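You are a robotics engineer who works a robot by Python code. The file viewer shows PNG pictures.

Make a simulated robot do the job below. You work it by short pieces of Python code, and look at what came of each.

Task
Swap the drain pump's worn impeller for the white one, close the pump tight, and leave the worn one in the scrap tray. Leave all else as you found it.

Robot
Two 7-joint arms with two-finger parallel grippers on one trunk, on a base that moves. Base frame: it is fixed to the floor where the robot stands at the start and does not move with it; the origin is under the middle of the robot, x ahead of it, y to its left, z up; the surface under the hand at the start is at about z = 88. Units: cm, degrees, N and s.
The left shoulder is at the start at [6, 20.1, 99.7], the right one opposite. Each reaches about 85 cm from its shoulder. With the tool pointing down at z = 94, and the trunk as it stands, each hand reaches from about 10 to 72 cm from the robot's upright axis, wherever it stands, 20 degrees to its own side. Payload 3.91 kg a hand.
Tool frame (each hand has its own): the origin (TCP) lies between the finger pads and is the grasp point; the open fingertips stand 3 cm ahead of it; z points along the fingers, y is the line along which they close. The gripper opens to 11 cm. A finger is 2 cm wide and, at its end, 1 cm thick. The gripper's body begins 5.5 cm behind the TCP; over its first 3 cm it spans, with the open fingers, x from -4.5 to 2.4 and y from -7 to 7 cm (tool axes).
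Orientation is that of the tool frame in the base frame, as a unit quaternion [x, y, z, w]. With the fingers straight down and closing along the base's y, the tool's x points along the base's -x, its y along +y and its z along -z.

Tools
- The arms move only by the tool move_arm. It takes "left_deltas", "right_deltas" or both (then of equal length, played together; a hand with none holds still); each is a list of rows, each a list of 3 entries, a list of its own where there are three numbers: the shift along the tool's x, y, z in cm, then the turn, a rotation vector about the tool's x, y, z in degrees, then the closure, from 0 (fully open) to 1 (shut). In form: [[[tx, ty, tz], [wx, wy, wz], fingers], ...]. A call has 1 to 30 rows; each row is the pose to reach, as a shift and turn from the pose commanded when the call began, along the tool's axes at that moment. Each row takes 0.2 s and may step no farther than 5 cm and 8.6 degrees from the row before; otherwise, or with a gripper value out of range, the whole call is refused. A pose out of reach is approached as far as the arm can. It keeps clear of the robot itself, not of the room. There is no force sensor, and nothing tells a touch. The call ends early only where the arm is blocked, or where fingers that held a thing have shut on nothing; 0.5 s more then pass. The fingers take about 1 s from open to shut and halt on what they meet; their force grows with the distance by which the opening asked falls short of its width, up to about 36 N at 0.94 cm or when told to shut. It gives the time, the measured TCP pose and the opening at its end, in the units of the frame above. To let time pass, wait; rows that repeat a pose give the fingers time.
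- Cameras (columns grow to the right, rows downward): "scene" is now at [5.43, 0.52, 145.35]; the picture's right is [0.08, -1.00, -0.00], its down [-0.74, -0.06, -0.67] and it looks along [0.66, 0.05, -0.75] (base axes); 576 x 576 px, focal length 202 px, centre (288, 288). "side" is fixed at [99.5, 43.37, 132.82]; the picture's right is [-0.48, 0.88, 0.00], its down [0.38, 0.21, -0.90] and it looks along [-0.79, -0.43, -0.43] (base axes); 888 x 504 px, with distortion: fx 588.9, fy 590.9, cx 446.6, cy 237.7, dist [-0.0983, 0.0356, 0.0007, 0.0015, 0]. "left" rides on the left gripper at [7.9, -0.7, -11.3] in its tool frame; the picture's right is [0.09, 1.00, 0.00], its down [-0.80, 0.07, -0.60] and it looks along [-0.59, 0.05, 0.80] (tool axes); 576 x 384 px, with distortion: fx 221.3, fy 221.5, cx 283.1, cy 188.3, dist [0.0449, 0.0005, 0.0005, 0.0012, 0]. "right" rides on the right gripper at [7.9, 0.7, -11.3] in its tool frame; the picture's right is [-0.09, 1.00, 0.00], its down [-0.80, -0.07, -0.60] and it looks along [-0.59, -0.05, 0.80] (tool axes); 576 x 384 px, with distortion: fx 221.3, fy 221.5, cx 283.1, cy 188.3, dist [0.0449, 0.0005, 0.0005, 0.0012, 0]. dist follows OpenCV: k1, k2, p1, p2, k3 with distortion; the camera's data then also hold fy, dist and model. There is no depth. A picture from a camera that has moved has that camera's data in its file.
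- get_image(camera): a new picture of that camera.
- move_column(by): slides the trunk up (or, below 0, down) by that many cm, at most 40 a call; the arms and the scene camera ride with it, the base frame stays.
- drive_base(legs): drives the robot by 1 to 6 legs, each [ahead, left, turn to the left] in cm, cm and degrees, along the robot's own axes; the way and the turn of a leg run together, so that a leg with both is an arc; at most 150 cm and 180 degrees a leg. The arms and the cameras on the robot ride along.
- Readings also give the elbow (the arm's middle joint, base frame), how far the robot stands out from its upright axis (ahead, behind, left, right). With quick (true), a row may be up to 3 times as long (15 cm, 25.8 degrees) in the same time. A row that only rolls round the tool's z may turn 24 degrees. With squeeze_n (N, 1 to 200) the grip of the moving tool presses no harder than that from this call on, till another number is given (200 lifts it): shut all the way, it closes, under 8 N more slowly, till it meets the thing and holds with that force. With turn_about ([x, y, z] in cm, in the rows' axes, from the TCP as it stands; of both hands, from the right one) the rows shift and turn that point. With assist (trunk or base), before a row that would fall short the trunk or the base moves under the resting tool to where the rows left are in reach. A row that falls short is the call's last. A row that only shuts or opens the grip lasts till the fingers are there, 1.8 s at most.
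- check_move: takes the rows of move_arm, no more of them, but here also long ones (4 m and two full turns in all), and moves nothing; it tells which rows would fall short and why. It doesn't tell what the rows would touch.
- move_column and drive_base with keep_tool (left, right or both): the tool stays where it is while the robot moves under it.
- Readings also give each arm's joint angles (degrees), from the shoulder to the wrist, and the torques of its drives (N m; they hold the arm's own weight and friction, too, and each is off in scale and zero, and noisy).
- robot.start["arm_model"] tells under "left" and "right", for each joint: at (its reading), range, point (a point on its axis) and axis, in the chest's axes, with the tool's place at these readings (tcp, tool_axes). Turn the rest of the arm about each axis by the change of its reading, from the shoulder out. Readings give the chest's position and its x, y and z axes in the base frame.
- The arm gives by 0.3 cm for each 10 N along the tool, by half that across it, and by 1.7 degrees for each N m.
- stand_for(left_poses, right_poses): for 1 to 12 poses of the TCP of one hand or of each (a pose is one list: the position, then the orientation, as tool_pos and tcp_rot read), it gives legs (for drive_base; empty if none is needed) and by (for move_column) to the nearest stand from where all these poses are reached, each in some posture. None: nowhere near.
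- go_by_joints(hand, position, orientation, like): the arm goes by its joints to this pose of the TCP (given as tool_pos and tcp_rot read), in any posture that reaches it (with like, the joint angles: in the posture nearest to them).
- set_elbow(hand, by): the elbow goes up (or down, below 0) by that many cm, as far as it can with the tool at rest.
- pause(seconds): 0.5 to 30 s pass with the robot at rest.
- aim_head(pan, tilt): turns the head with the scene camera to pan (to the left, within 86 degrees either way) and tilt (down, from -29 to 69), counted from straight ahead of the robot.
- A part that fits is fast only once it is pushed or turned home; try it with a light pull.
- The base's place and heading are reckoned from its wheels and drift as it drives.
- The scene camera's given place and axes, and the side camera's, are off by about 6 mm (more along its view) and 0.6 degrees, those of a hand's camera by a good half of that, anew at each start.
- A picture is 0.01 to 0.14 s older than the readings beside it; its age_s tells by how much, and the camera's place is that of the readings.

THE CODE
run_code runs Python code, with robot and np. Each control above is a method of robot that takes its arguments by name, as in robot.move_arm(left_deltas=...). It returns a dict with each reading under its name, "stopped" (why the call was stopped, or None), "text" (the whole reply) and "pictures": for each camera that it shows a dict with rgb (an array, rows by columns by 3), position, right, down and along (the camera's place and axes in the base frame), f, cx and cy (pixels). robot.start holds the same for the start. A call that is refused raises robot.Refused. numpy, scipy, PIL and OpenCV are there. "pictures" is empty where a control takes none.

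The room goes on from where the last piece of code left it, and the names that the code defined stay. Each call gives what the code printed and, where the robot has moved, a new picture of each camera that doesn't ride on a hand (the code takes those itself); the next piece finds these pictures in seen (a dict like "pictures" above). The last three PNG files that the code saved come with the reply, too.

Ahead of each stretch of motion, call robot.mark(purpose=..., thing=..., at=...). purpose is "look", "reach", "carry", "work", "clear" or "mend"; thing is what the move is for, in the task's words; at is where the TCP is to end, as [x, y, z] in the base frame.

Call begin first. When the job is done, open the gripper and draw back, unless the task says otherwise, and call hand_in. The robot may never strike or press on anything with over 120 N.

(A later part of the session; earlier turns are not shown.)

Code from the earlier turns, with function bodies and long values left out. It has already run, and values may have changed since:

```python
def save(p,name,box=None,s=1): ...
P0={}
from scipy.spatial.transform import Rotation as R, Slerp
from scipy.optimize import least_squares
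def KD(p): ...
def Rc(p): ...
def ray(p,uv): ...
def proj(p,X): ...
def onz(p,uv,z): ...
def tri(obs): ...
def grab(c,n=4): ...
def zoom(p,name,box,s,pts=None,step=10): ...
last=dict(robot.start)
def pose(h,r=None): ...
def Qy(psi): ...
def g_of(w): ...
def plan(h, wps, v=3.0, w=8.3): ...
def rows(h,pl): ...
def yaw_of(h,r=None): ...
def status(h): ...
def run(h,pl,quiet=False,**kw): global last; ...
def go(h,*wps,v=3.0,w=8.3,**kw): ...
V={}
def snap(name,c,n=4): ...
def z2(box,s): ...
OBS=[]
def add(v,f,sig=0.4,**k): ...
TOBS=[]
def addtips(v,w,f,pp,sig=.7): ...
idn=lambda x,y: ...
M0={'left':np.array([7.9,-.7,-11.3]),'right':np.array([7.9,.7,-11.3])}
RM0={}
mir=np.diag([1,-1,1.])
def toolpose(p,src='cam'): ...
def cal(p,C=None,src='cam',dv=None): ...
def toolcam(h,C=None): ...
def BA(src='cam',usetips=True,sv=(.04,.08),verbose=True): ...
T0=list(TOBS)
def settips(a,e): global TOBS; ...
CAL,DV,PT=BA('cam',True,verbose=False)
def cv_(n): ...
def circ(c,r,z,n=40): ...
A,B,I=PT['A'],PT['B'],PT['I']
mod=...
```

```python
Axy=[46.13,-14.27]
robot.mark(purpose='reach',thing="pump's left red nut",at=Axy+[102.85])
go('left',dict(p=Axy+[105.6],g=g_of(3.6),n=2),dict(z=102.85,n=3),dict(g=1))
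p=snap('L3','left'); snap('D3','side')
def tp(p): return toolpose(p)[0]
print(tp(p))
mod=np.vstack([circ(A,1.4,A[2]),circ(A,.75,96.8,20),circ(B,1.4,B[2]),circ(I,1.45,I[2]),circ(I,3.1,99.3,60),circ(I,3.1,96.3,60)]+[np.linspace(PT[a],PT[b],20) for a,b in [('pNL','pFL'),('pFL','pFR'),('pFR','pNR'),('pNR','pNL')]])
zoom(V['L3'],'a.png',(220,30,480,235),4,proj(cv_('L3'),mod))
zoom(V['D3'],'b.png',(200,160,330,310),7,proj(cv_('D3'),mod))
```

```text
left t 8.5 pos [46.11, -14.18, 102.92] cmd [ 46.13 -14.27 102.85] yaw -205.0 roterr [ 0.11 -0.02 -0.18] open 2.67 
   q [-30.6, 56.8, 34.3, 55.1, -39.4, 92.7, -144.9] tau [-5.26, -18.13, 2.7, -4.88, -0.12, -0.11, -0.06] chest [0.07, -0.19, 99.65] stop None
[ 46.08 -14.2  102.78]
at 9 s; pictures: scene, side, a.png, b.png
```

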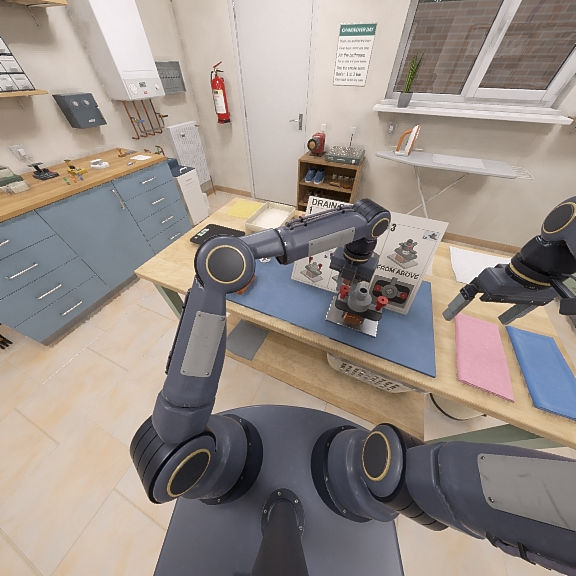

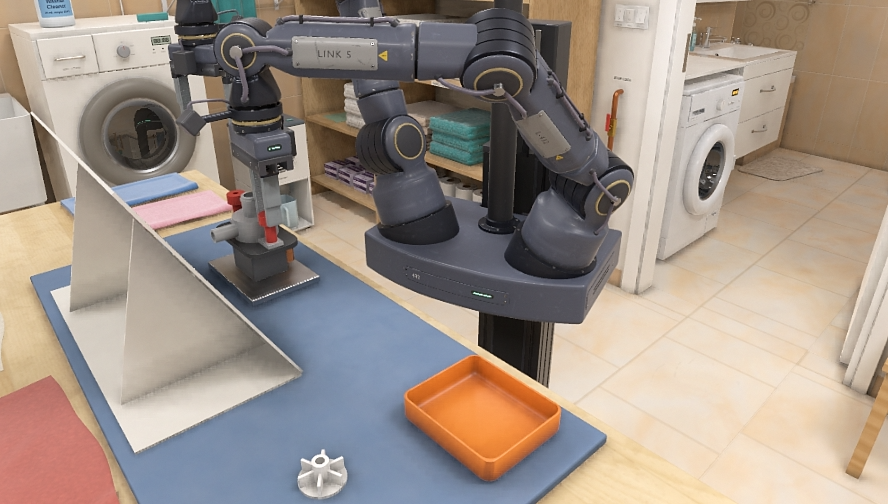

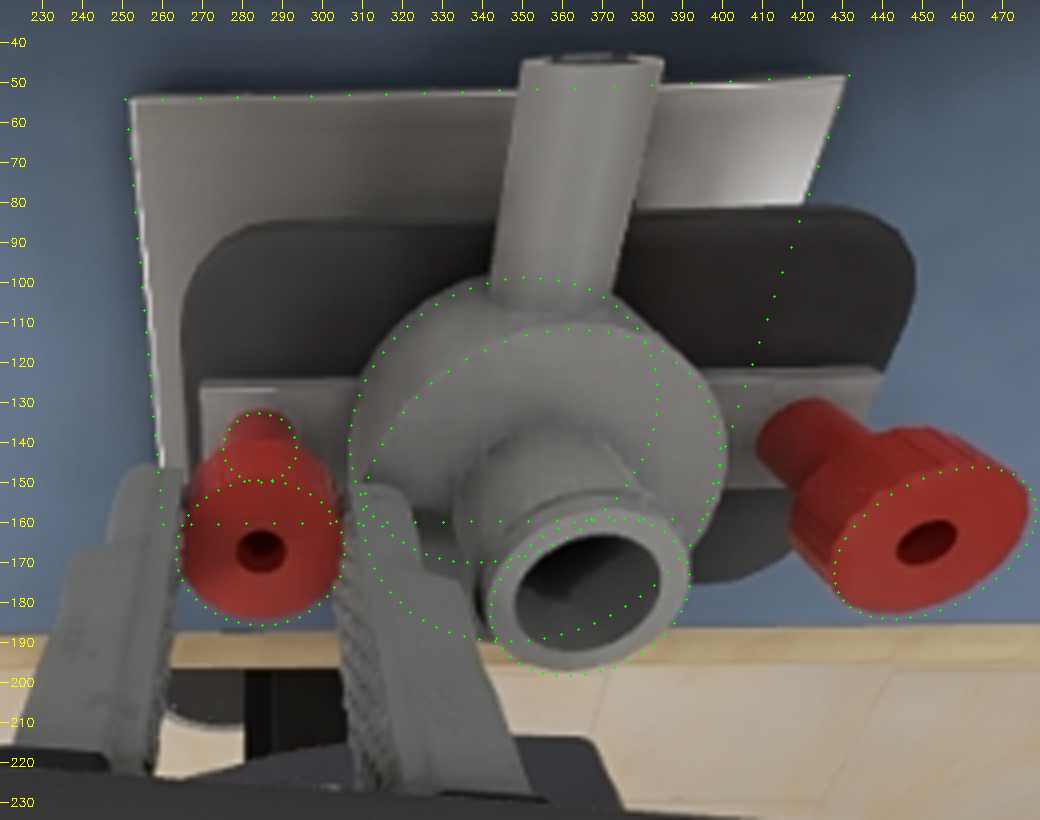

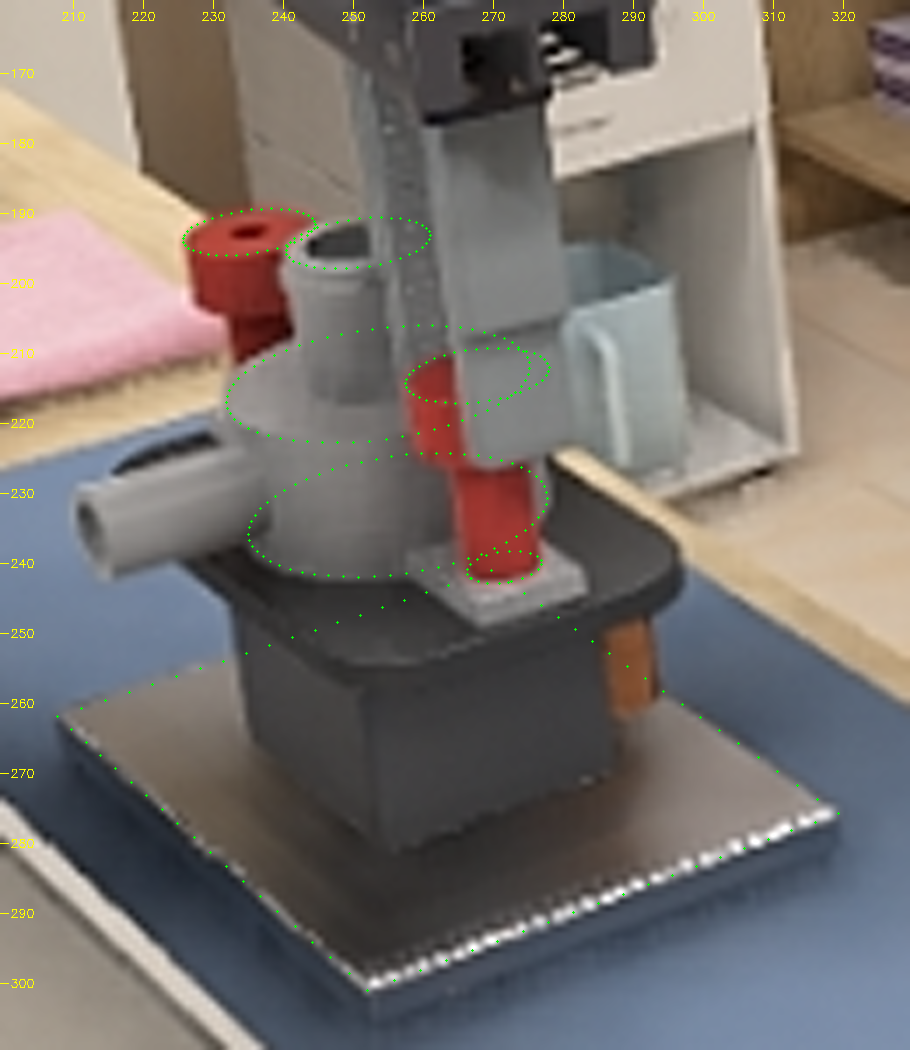

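```python
robot.mark(purpose='work',thing="pump's left red nut (unscrew)",at=Axy+[102.85])
go('left',dict(yaw=-175,w=10))
def look(h,k,boxh=(170,30,480,235)):
    n=h[0].upper()+str(k); p=snap(n,h); d=snap('D'+str(k),'side'); print('camTCP',tp(p))
    zoom(p,'a.png',boxh,4,proj(cal(p,CAL,'tcp'),mod))
    zoom(d,'b.png',(200,160,330,310),7,proj(cal(d),mod))
look('left',4)
```

```text
left t 9.5 pos [46.1, -14.23, 102.92] cmd [ 46.13 -14.27 102.85] yaw -175.0 roterr [0.1  0.23 0.16] open 2.67 
   q [-32.7, 55.7, 28.9, 54.9, -35.3, 91.4, -116.5] tau [-5.01, -18.44, 2.01, -6.14, -0.31, -0.02, -0.14] chest [0.15, -0.2, 99.7] stop None
camTCP [ 46.02 -14.2  102.88]
at 9 s; pictures: scene, side, a.png, b.png
```

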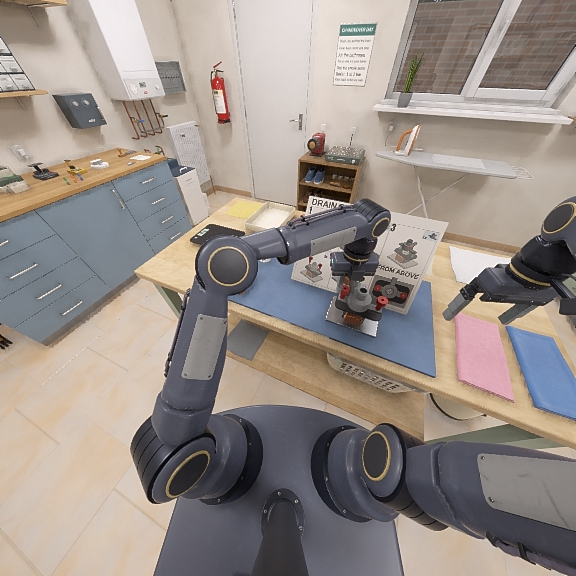

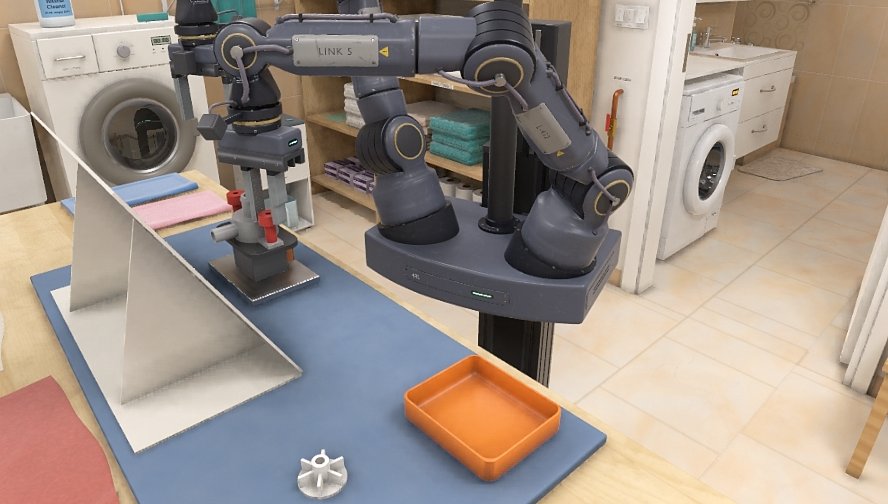

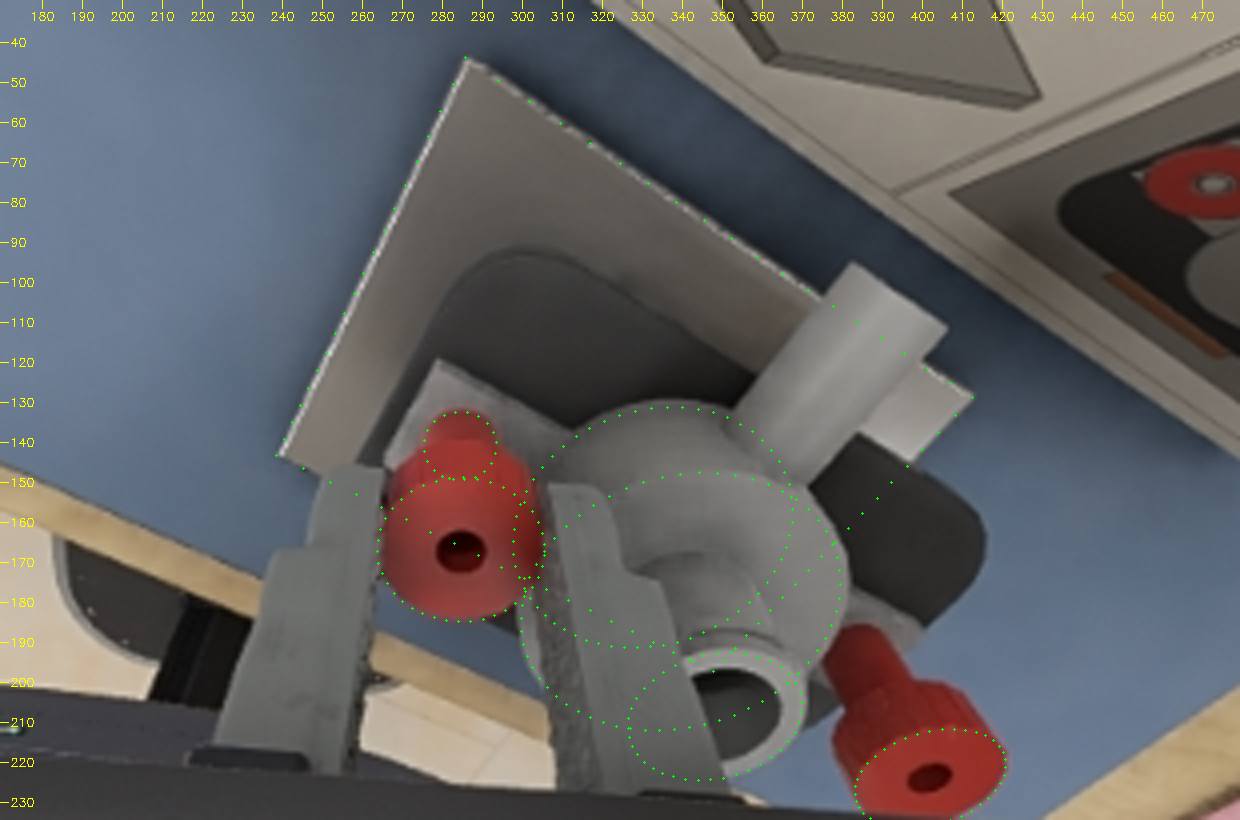

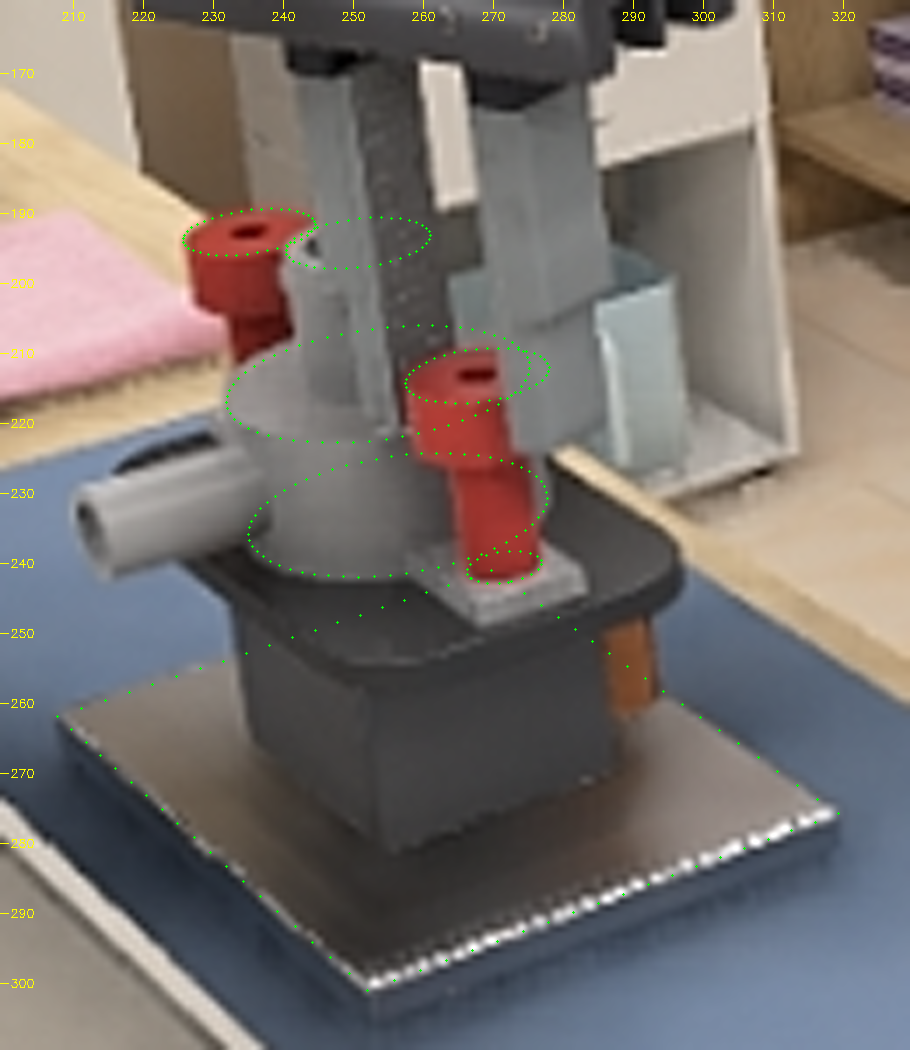

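```python
go('left',dict(yaw=5,w=23))
look('left',5)
```

```text
left t 11.5 pos [46.19, -14.17, 102.88] cmd [ 46.13 -14.27 102.85] yaw 5.0 roterr [-0.1  -0.23  0.27] open 2.67 
   q [-47.3, 52.9, -4.5, 55.2, -10.8, 85.7, 51.4] tau [-5.2, -17.31, 0.04, -4.9, 0.29, 0.71, -0.03] chest [0.19, -0.21, 99.74] stop None
camTCP [ 46.28 -14.11 102.96]
at 11 s; pictures: scene, side, a.png, b.png
```

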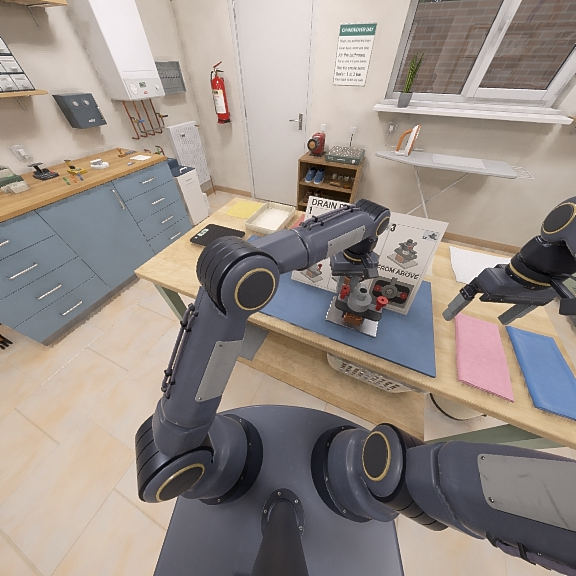

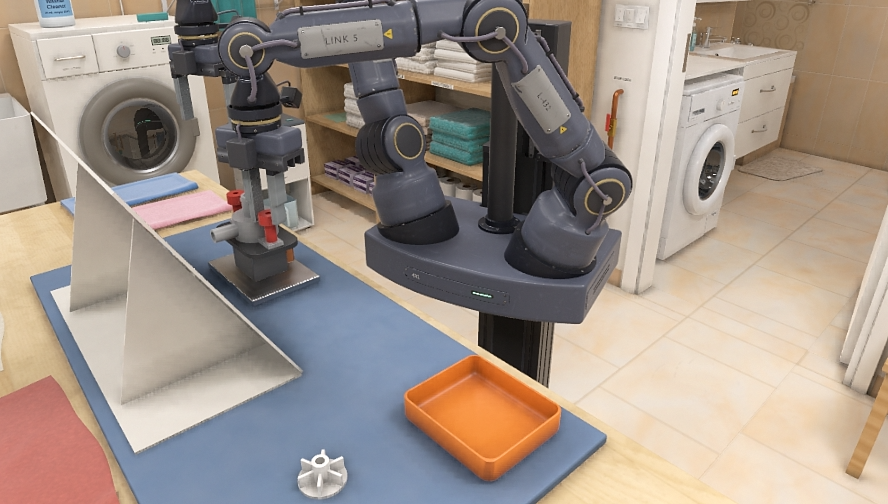

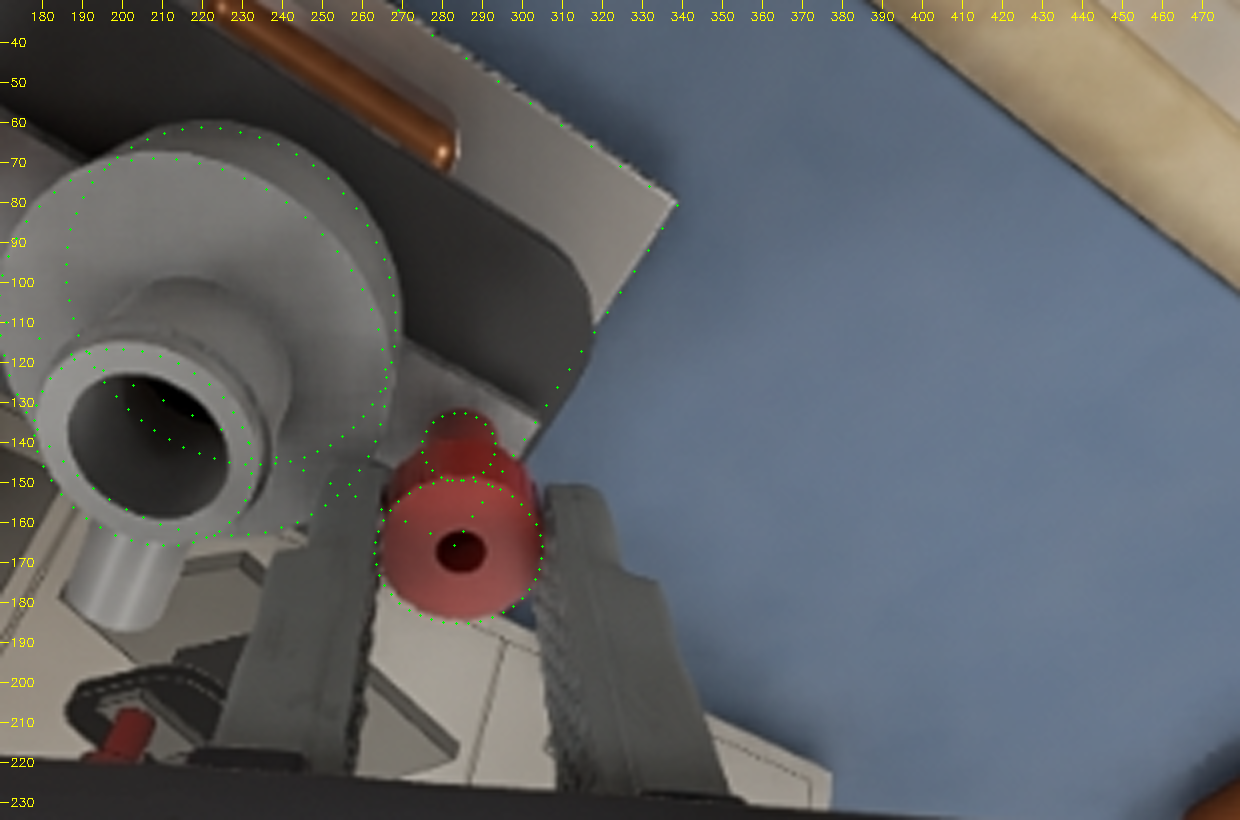

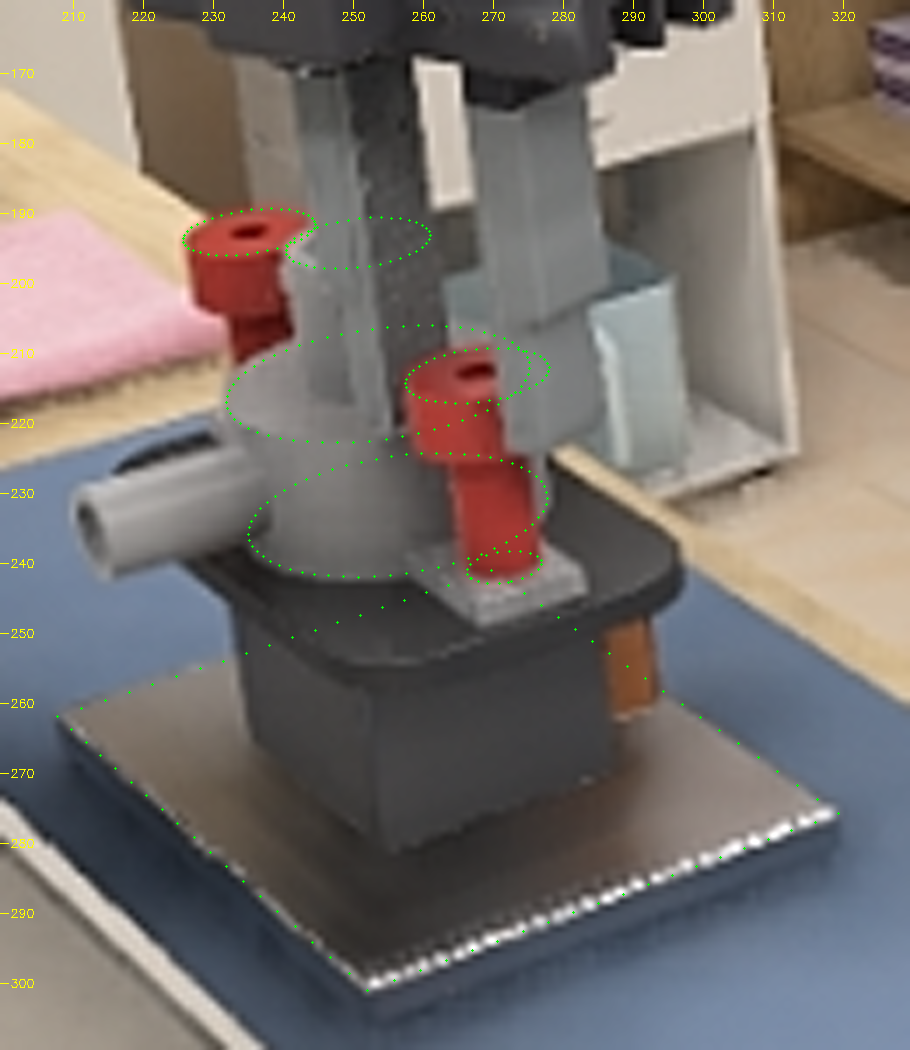

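```python
def redness(p):
    a=p['rgb'].astype(float); return (a[...,0]-(a[...,1]+a[...,2])/2)/(a.sum(2)/3+10)
from scipy.ndimage import map_coordinates
def stem_bottom(p,c,zr=(95.8,100)):
    q=cal(p); d=q['position'][:2]-c[:2]; d/=np.linalg.norm(d); n=np.array([-d[1],d[0]])
    zs=np.arange(zr[0],zr[1],.01); a=p['rgb'].astype(float); m=a[...,0]-(a[...,1]+a[...,2])/2; pr=[]
    for s in np.linspace(-.35,.35,7):
        xy=c[:2]+n*s+d*np.sqrt(.75**2-s*s); uv=proj(q,np.c_[np.tile(xy,(len(zs),1)),zs]); pr.append(map_coordinates(m,[uv[:,1],uv[:,0]],order=1))
    pr=np.mean(pr,0); i0=np.argmax(pr>50); hi=np.median(pr[i0+30:i0+80]); lo=np.median(pr[max(0,i0-70):max(1,i0-30)]); return round(zs[np.argmax(pr>(hi+lo)/2)],2)
def blob(p,uv,r=4,ch=0):
    a=p['rgb'][...,ch].astype(float); uv=np.array(uv,float); r=np.broadcast_to(r,2)
    yy,xx=np.mgrid[:a.shape[0],:a.shape[1]]
    for i in range(5):
        m=((xx-uv[0])/r[0])**2+((yy-uv[1])/r[1])**2<1; lo,hi=np.percentile(a[m],[2,70]); w=np.clip((lo+.7*(hi-lo)-a)/(.4*(hi-lo)),0,1)*m
        uv=np.array([(w*xx).sum(),(w*yy).sum()])/w.sum()
    return uv
for n in ['D0','D1','D2','D3','D4','D5']: print(n,stem_bottom(V[n],A),blob(V[n],(267.7,213),(4,2.5)))
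for n in ['L3','L4','L5']: print(n,blob(V[n],(285,167),10))
try:
    go('left',dict(yaw=120,z=103.1,w=23))
except robot.Refused as e:
    print(e)
```

```text
D0 96.85 [267.72 213.25]
D1 96.85 [267.79 213.26]
D2 96.85 [267.71 213.26]
D3 96.84 [268.69 208.19]
D4 96.85 [267.91 213.12]
D5 96.9 [267.95 212.55]
L3 [284.73 166.96]
L4 [284.63 167.18]
L5 [284.63 167.44]
left t 12.9 pos [46.14, -14.11, 102.97] cmd [ 46.13 -14.27 103.1 ] yaw 120.0 roterr [ 0.04 -0.16 -0.  ] open 2.67 
   q [-57.7, 55.4, -28.2, 55.2, 7.2, 85.7, 156.8] tau [-6.28, -18.04, -1.33, -7.61, 0.28, -0.24, 0.0] chest [0.16, -0.18, 99.74] stop None
at 13 s; pictures: scene, side
```

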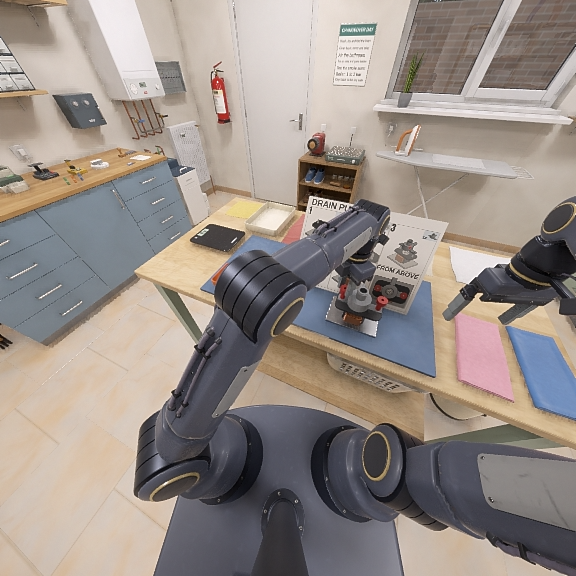

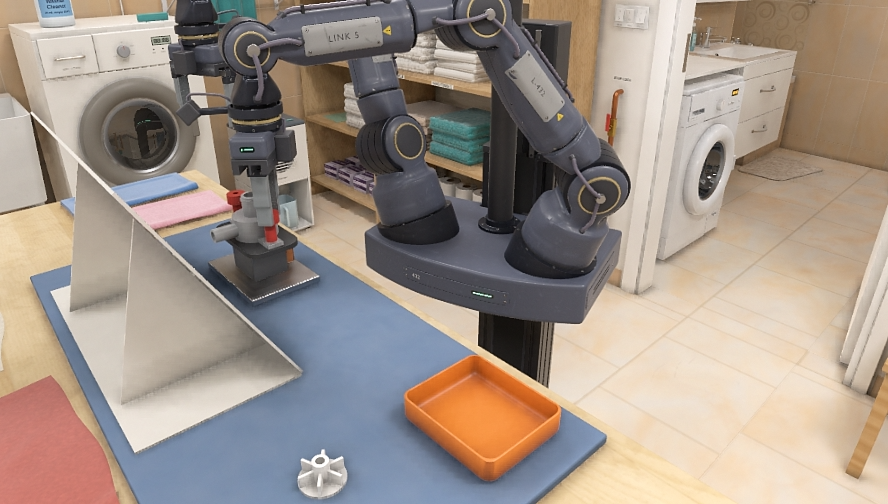

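```python
look('left',6); print(stem_bottom(V['D6'],A),blob(V['L6'],(285,167),10)); print(last['text'])
```

```text
camTCP [ 45.99 -14.14 102.93]
96.94 [284.77 167.29]
time_s: 12.9
left_tool_pos: [46.14, -14.11, 102.97]
left_tcp_rot: [0.866, -0.5, 0.001, -0.001]
left_opening: 2.67
left_joint angles: [-57.7, 55.4, -28.2, 55.2, 7.2, 85.7, 156.8]
left_joint torques: [-6.28, -18.04, -1.33, -7.61, 0.28, -0.24, 0.0]
left_elbow: [20.94, 4.63, 125.82]
right_tool_pos: [32.73, -39.5, 111.0]
right_tcp_rot: [0.001, 1.0, 0.0, -0.001]
right_opening: 11.0
right_joint angles: [16.3, -5.8, 1.0, 90.4, -19.2, 90.0, -16.2]
right_joint torques: [-0.42, -6.08, 2.07, -6.51, -0.08, -0.09, 0.03]
right_elbow: [2.72, -30.83, 131.63]
left joints allow a turn about the tool's z of: [360.0, -20.0]
trunk travel left (down, up): [-44.1, 14.9]
robot x, y, heading: [0.15, -0.18, 0.0]
stands out: [52.9, 28.7, 29.6, 46.6]
chest position: [0.16, -0.18, 99.74]
chest axes: [[1.0, 0.0, -0.0015], [0.0, 1.0, 0.0013], [0.0015, -0.0013, 1.0]]
head pan, tilt: [4.4, 48.1]
at 13 s; pictures: a.png, b.png
```

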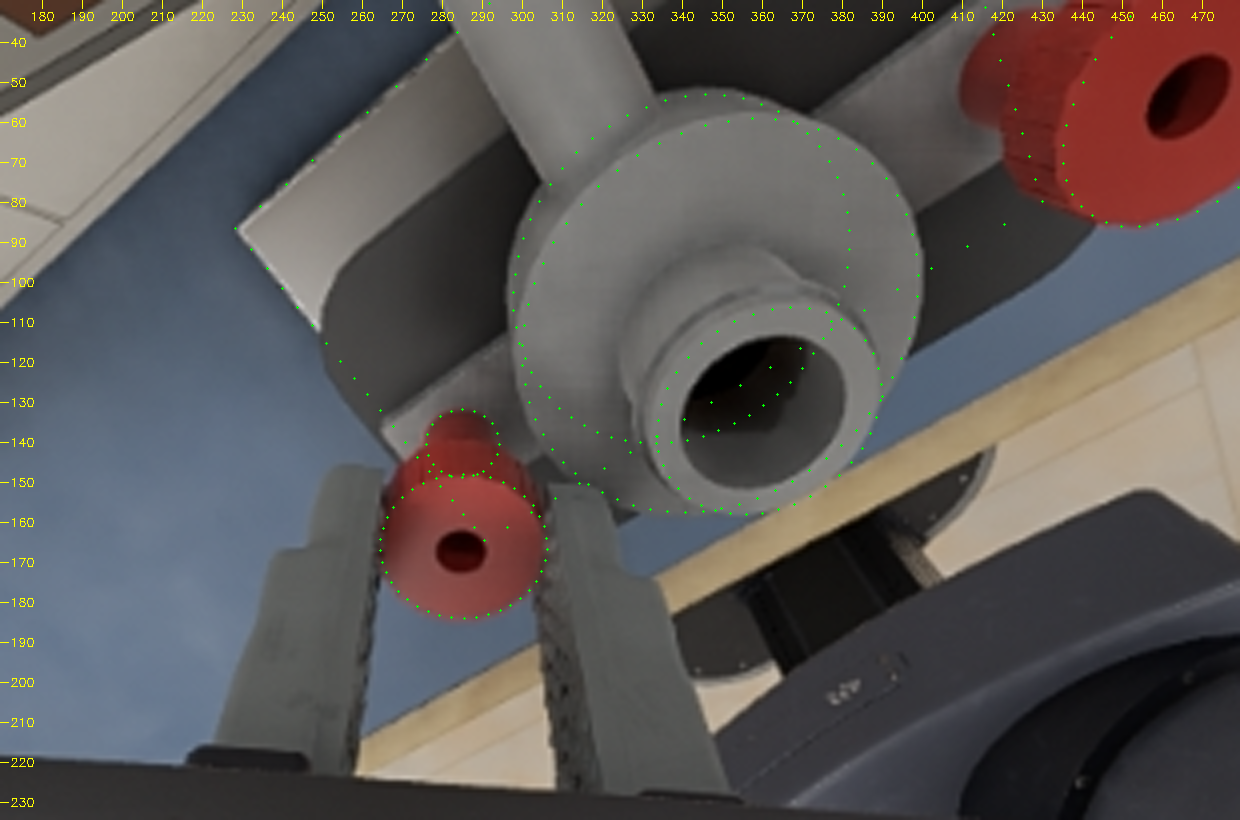

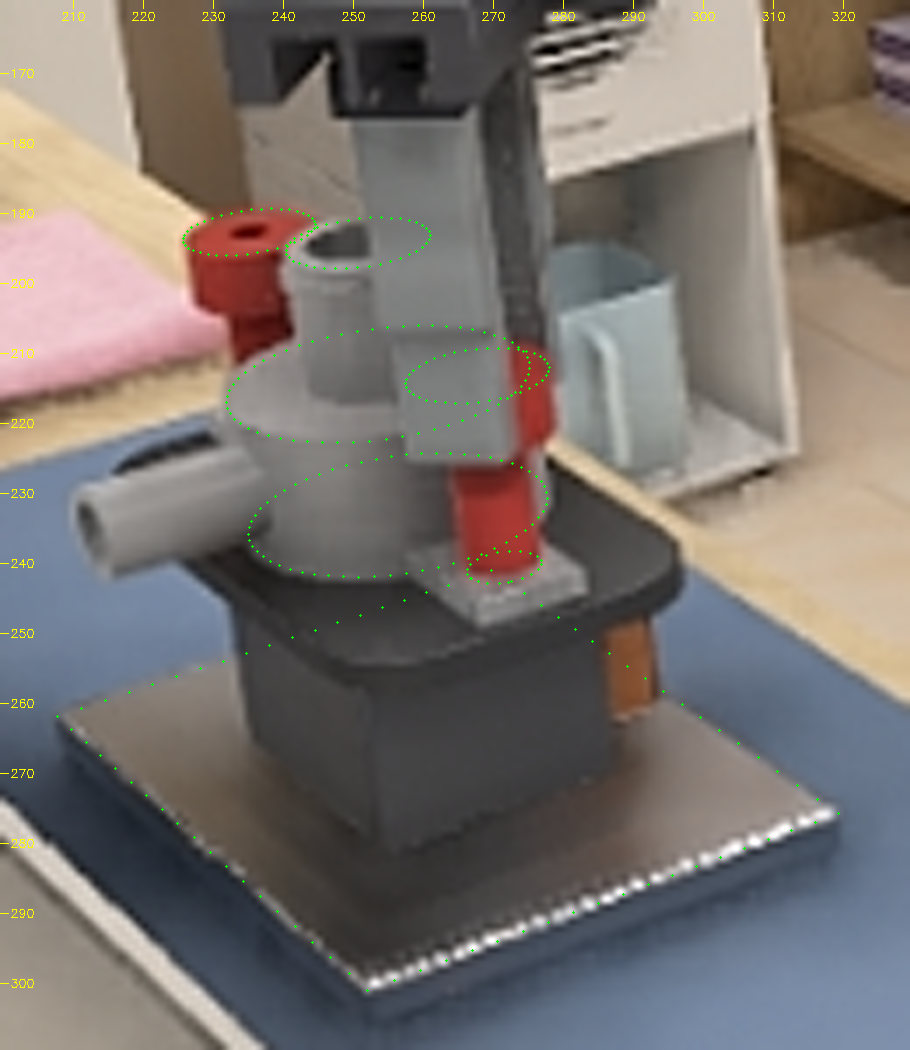

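```python
Axy=[46.14,-14.21]
turnsA=325
def stroke_off(h,xy,z0,y0,y1,lift=.35,wo=3.6):
    go(h,dict(g=g_of(wo)),dict(p=list(xy)+[z0],yaw=y0,w=23.5),dict(n=1),dict(g=1))
    go(h,dict(yaw=y1,z=z0+lift,w=23.5))
stroke_off('left',Axy,102.98,-220,125); turnsA+=345
look('left',7); print(turnsA,stem_bottom(V['D7'],A),blob(V['L7'],(285,167),10))
```

```text
left t 17.7 pos [46.13, -14.13, 102.95] cmd [ 46.14 -14.21 102.98] yaw -220.0 roterr [-0.25 -0.03  0.01] open 2.65 
   q [-29.2, 57.4, 37.7, 55.2, -41.8, 93.4, -158.8] tau [-5.73, -18.01, 2.85, -5.08, 0.09, -0.11, -0.04] chest [0.16, -0.17, 99.7] stop None
left t 21.2 pos [45.97, -14.07, 103.1] cmd [ 46.14 -14.21 103.33] yaw 125.0 roterr [-0.05  0.15 -0.03] open 2.65 
   q [-57.5, 55.4, -28.1, 54.9, 7.2, 86.0, 161.7] tau [-5.5, -21.61, -2.34, -9.43, -0.06, 0.16, 0.0] chest [0.18, -0.2, 99.72] stop None
camTCP [ 46.12 -14.06 103.03]
670 97.04 [284.81 167.53]
at 21 s; pictures: scene, side, a.png, b.png
```

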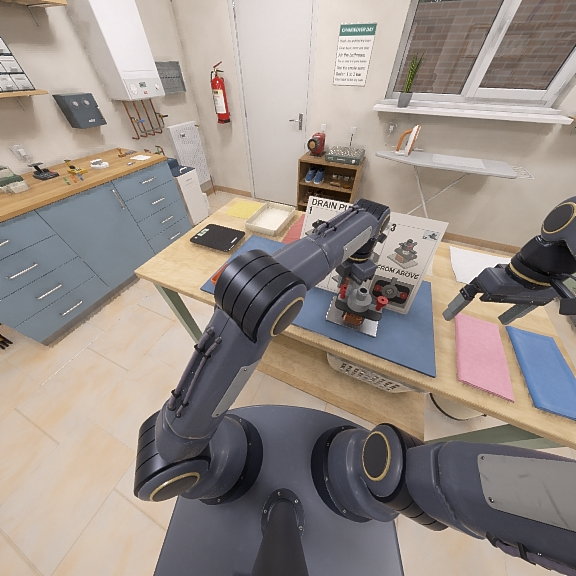

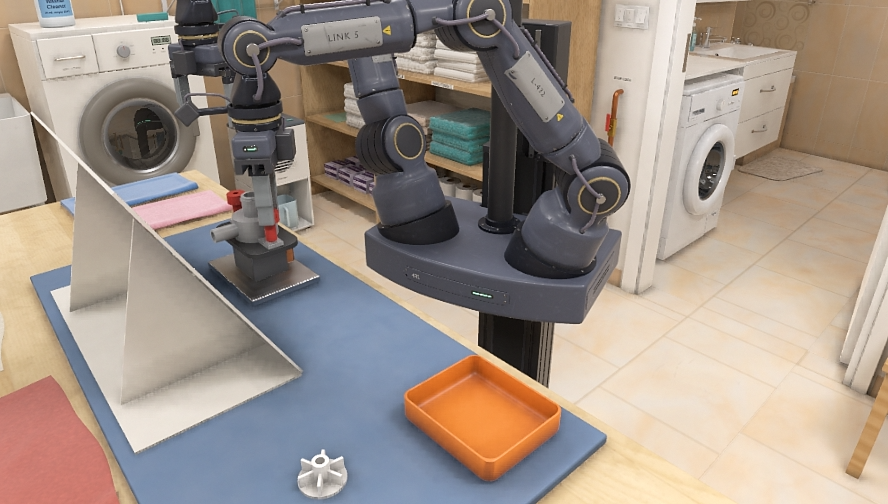

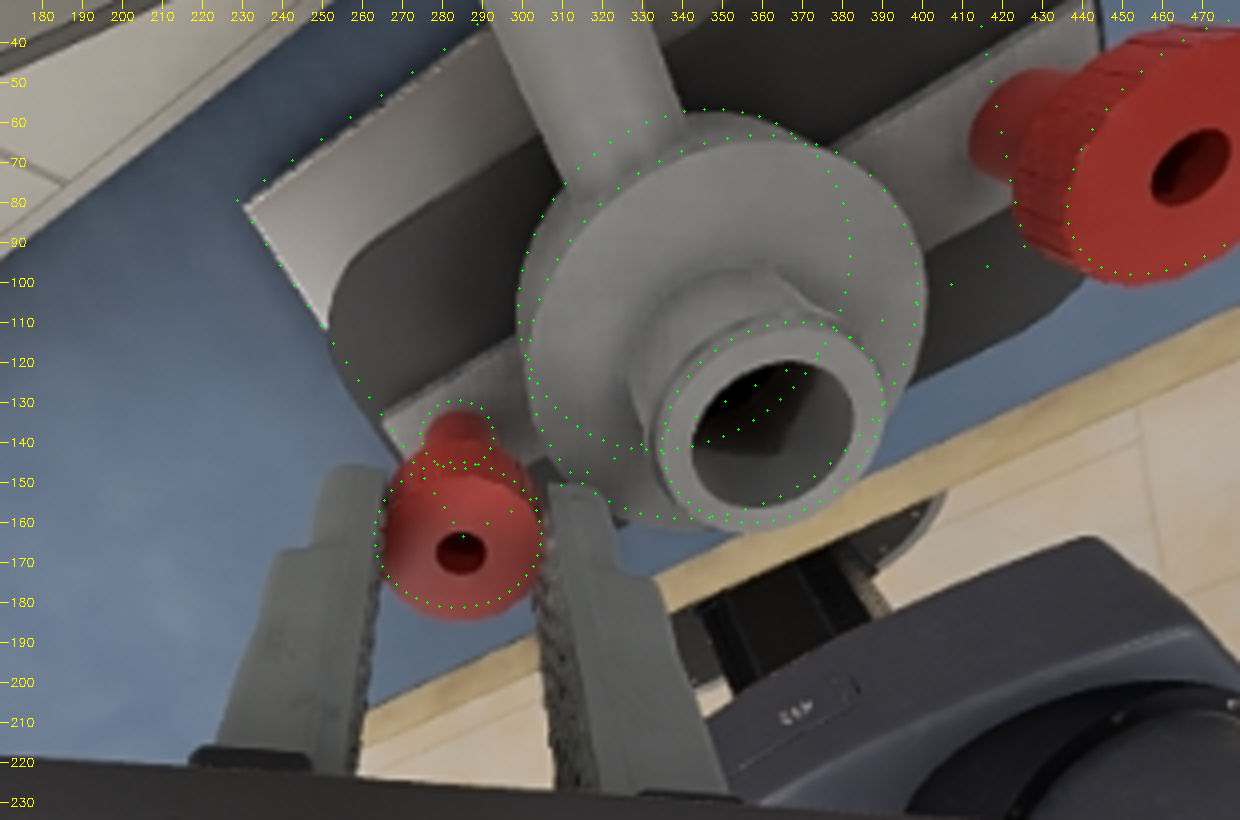

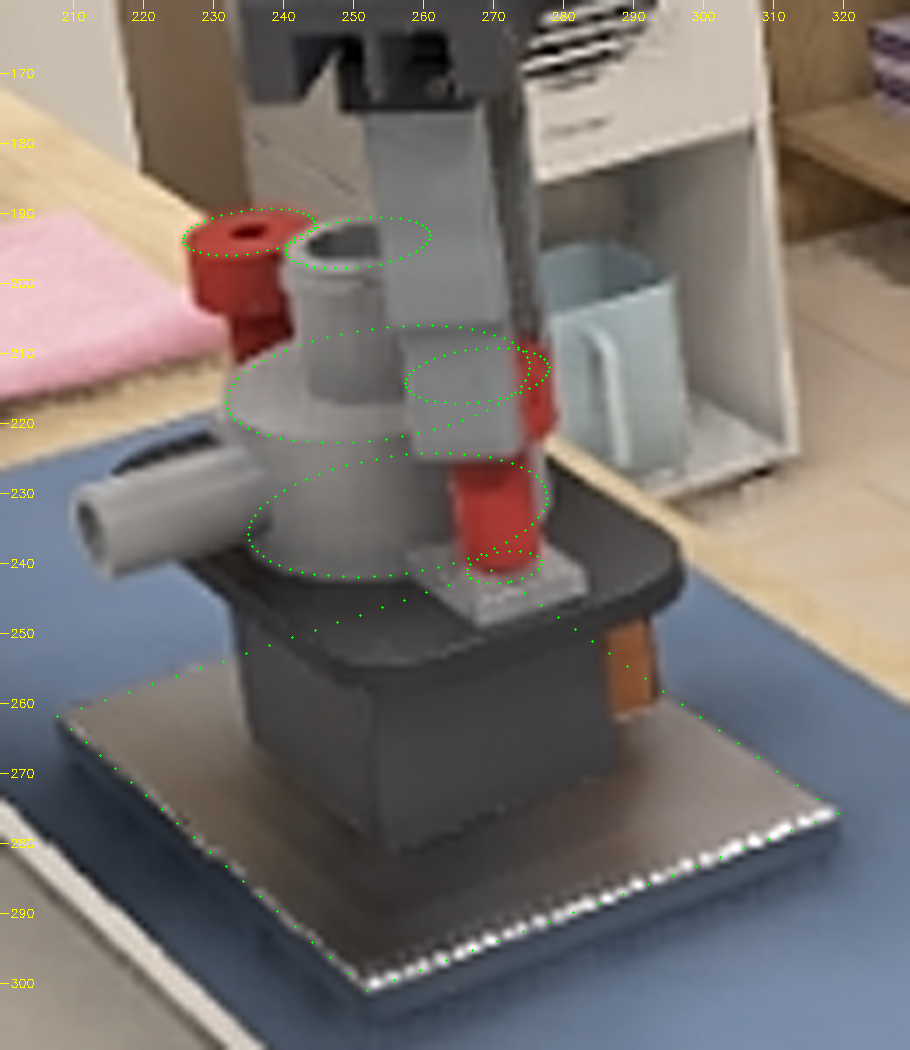

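```python
k=7
for i in range(3):
    z0=102.86+turnsA/360*.115
    stroke_off('left',Axy,z0,-220,125); turnsA+=345; k+=1
    look('left',k); sb=stem_bottom(V['D%d'%k],A); print('==',turnsA,sb,blob(V['L%d'%k],(285,167),10))
    tau=last['left_joint torques']
    if last['stopped'] or tau[1]+tau[3]>-27 or sb>96.85+turnsA/360*.115+.12: break
```

```text
left t 26.3 pos [45.93, -14.07, 103.08] cmd [ 46.14 -14.21 103.07] yaw -220.0 roterr [0.19 0.18 0.01] open 2.69 
   q [-29.1, 57.8, 38.5, 54.5, -42.4, 94.5, -158.6] tau [-5.78, -18.08, 2.77, -5.08, -0.07, -0.09, -0.1] chest [0.16, -0.18, 99.7] stop None
left t 29.8 pos [46.02, -14.2, 103.15] cmd [ 46.14 -14.21 103.42] yaw 125.0 roterr [-0.05 -0.1   0.23] open 2.69 
   q [-58.0, 55.5, -29.1, 54.8, 7.8, 86.3, 161.7] tau [-6.84, -21.42, -1.74, -9.51, 0.3, -0.49, -0.04] chest [0.18, -0.18, 99.69] stop None
camTCP [ 45.96 -13.98 103.29]
== 1015 97.13 [284.84 167.2 ]
left t 34.4 pos [45.98, -14.2, 103.18] cmd [ 46.14 -14.21 103.18] yaw -220.0 roterr [0.12 0.32 0.12] open 2.59 
   q [-29.4, 57.4, 37.7, 54.6, -41.7, 94.1, -158.7] tau [-5.15, -17.97, 3.29, -5.13, 0.13, -0.16, -0.07] chest [0.16, -0.17, 99.74] stop None
left t 37.8 pos [46.16, -13.96, 103.34] cmd [ 46.14 -14.21 103.53] yaw 125.0 roterr [ 0.15  0.05 -0.03] open 2.59 
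   q [-57.5, 55.4, -28.1, 54.5, 7.1, 86.6, 161.7] tau [-5.56, -19.93, -1.48, -8.68, 0.03, -0.42, -0.05] chest [0.28, -0.21, 99.78] stop None
camTCP [ 45.94 -14.18 103.48]
== 1360 97.26 [284.95 166.51]
left t 42.5 pos [46.1, -14.35, 103.3] cmd [ 46.14 -14.21 103.29] yaw -220.0 roterr [ 0.    0.   -0.24] open 2.67 
   q [-29.4, 57.5, 38.1, 54.3, -42.1, 94.5, -159.1] tau [-5.9, -18.15, 3.15, -5.2, 0.24, -0.18, -0.15] chest [0.13, -0.07, 99.69] stop None
left t 46.0 pos [46.05, -14.14, 103.81] cmd [ 46.14 -14.21 103.64] yaw 125.0 roterr [0.05 0.1  0.33] open 2.67 
   q [-57.1, 55.3, -27.4, 53.8, 6.6, 87.3, 162.4] tau [-5.11, -16.42, -1.04, -6.52, 0.27, -0.04, -0.1] chest [0.1, -0.09, 99.74] stop None
camTCP [ 46.01 -14.08 103.8 ]
== 1705 97.63 [284.85 167.42]
at 46 s; pictures: scene, side, a.png, b.png
```

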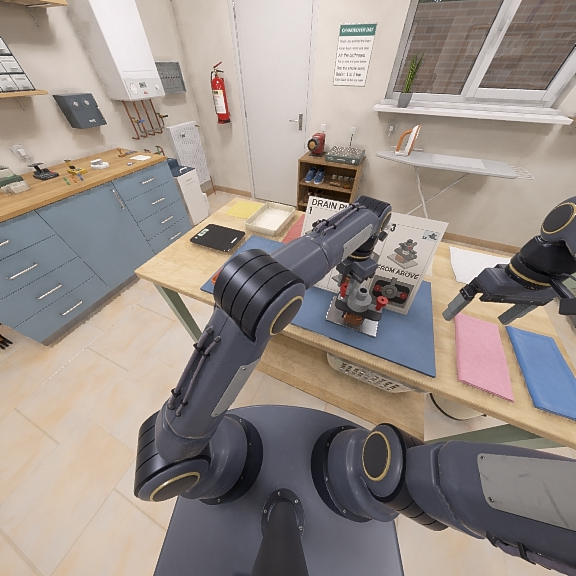

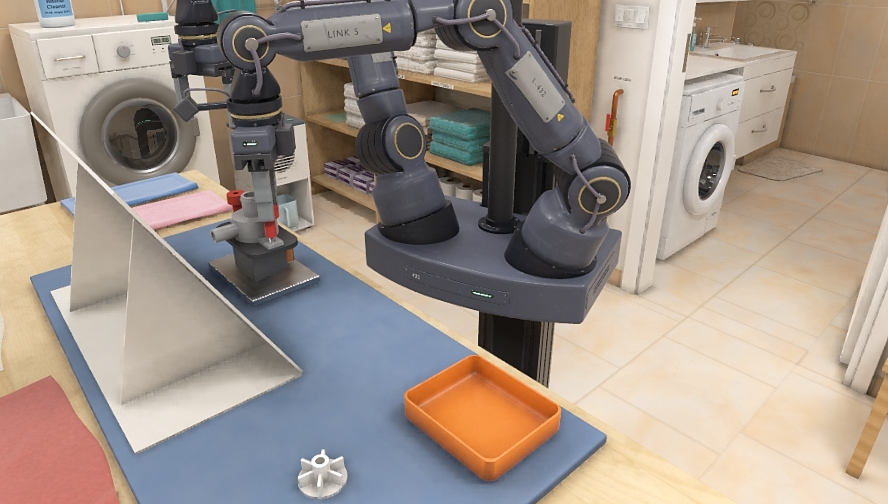

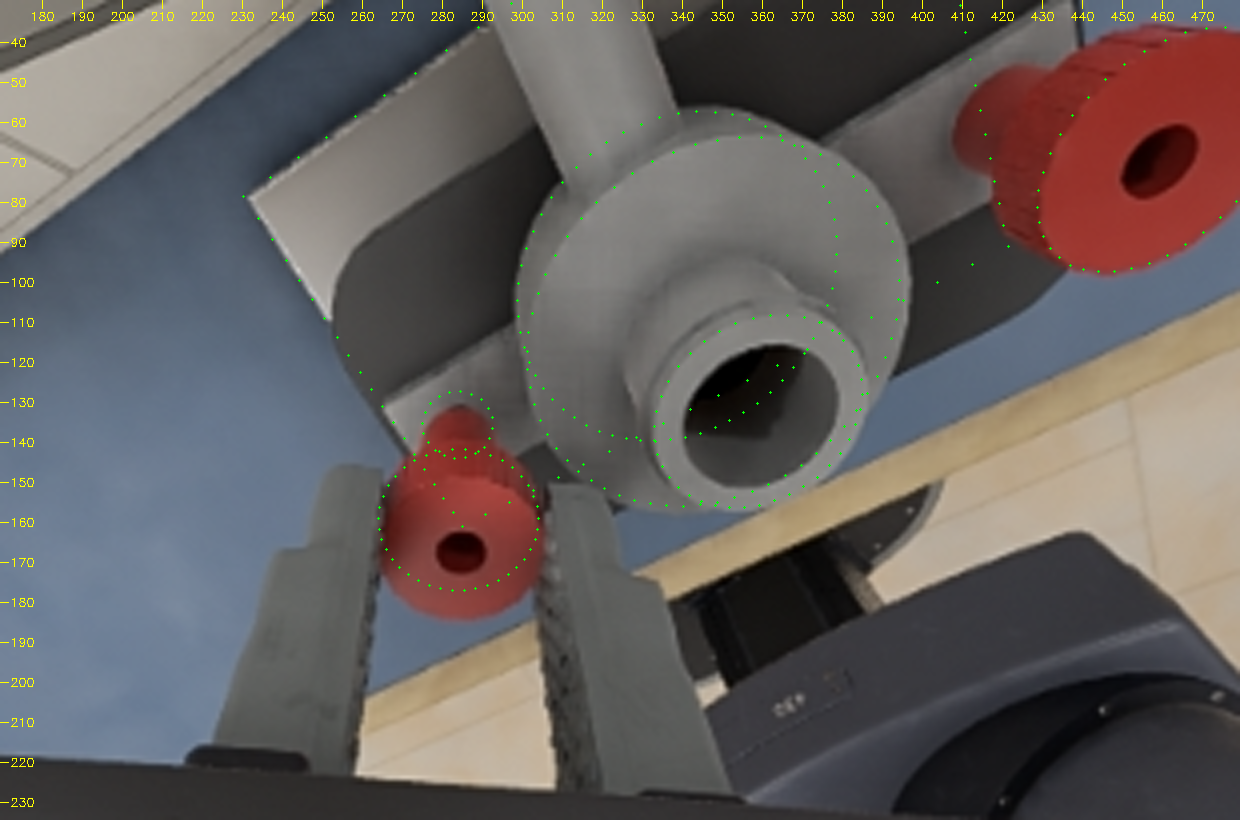

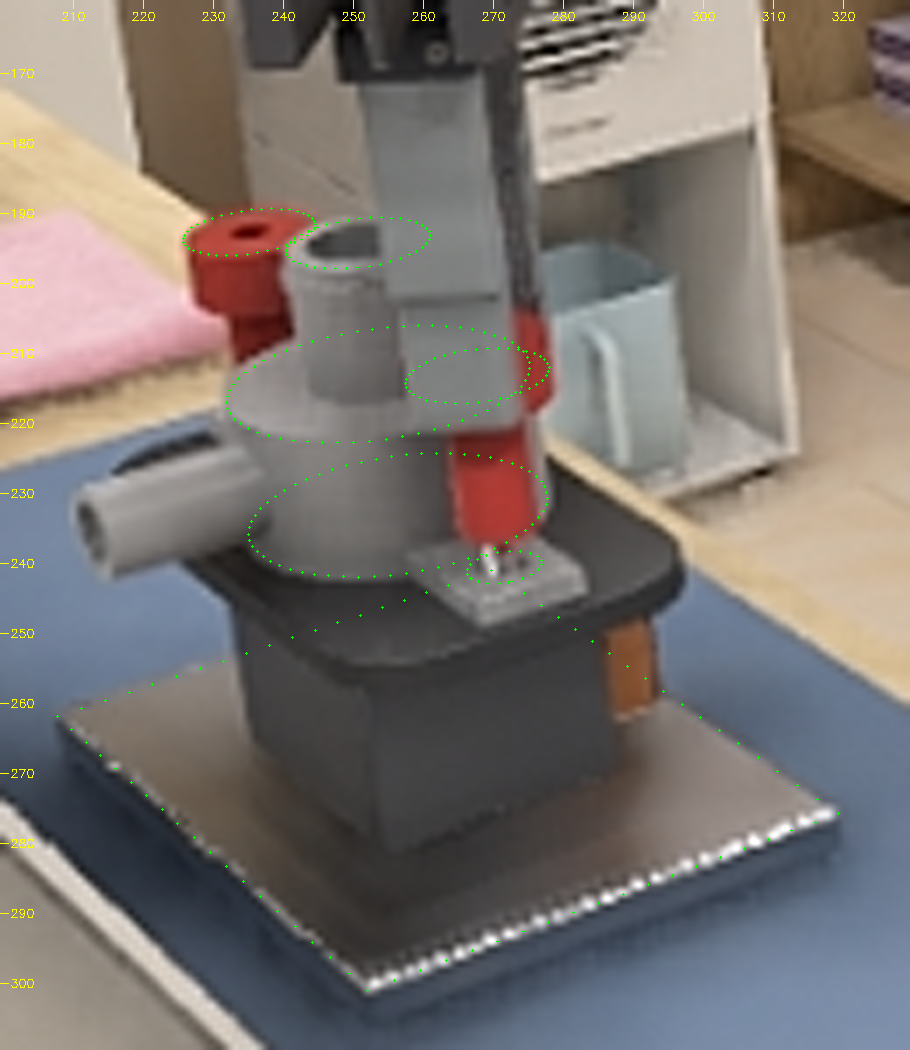

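```python
parkA=[48.5,1.0]
robot.mark(purpose='carry',thing="pump's left red nut",at=parkA+[95.4])
go('left',dict(z=104.6,n=2),dict(z=107.5,n=3))
look('left',11); print(blob(V['L11'],(285,167),10))
zoom(V['D11'],'c.png',(235,270,325,312),12)
print(PT)
```

```text
left t 47.3 pos [46.06, -14.12, 107.46] cmd [ 46.14 -14.21 107.5 ] yaw 125.0 roterr [0.11 0.2  0.08] open 2.67 
   q [-56.7, 55.1, -27.4, 46.8, 6.5, 94.2, 162.6] tau [-5.33, -17.23, -1.04, -6.62, 0.17, -0.09, -0.11] chest [0.11, -0.09, 99.74] stop None
camTCP [ 46.04 -14.   107.57]
[284.83 167.39]
{'A': array([ 46.16, -14.22, 101.01]), 'B': array([ 42.68, -24.39, 101.05]), 'I': array([ 44.53, -18.92, 102.41]), 'W': array([71.05, 14.37, 91.61]), 'cBL': array([60.06,  2.63, 89.74]), 'cBR': array([ 46.38, -37.01,  89.84]), 'cTR': array([ 60.54, -41.74, 115.64]), 'eAF': array([ 47.67, -13.42,  96.77]), 'eAN': array([ 45.41, -12.71,  96.59]), 'matNL': array([52.52, 36.08, 88.98]), 'matNR': array([ 26.78, -39.04,  89.36]), 'pFL': array([ 52.25, -13.21,  90.38]), 'pFR': array([ 47.11, -28.16,  90.3 ]), 'pNL': array([42.05, -9.69, 90.32]), 'pNR': array([ 36.82, -24.7 ,  90.36])}
at 47 s; pictures: scene, side, a.png, b.png, c.png
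```

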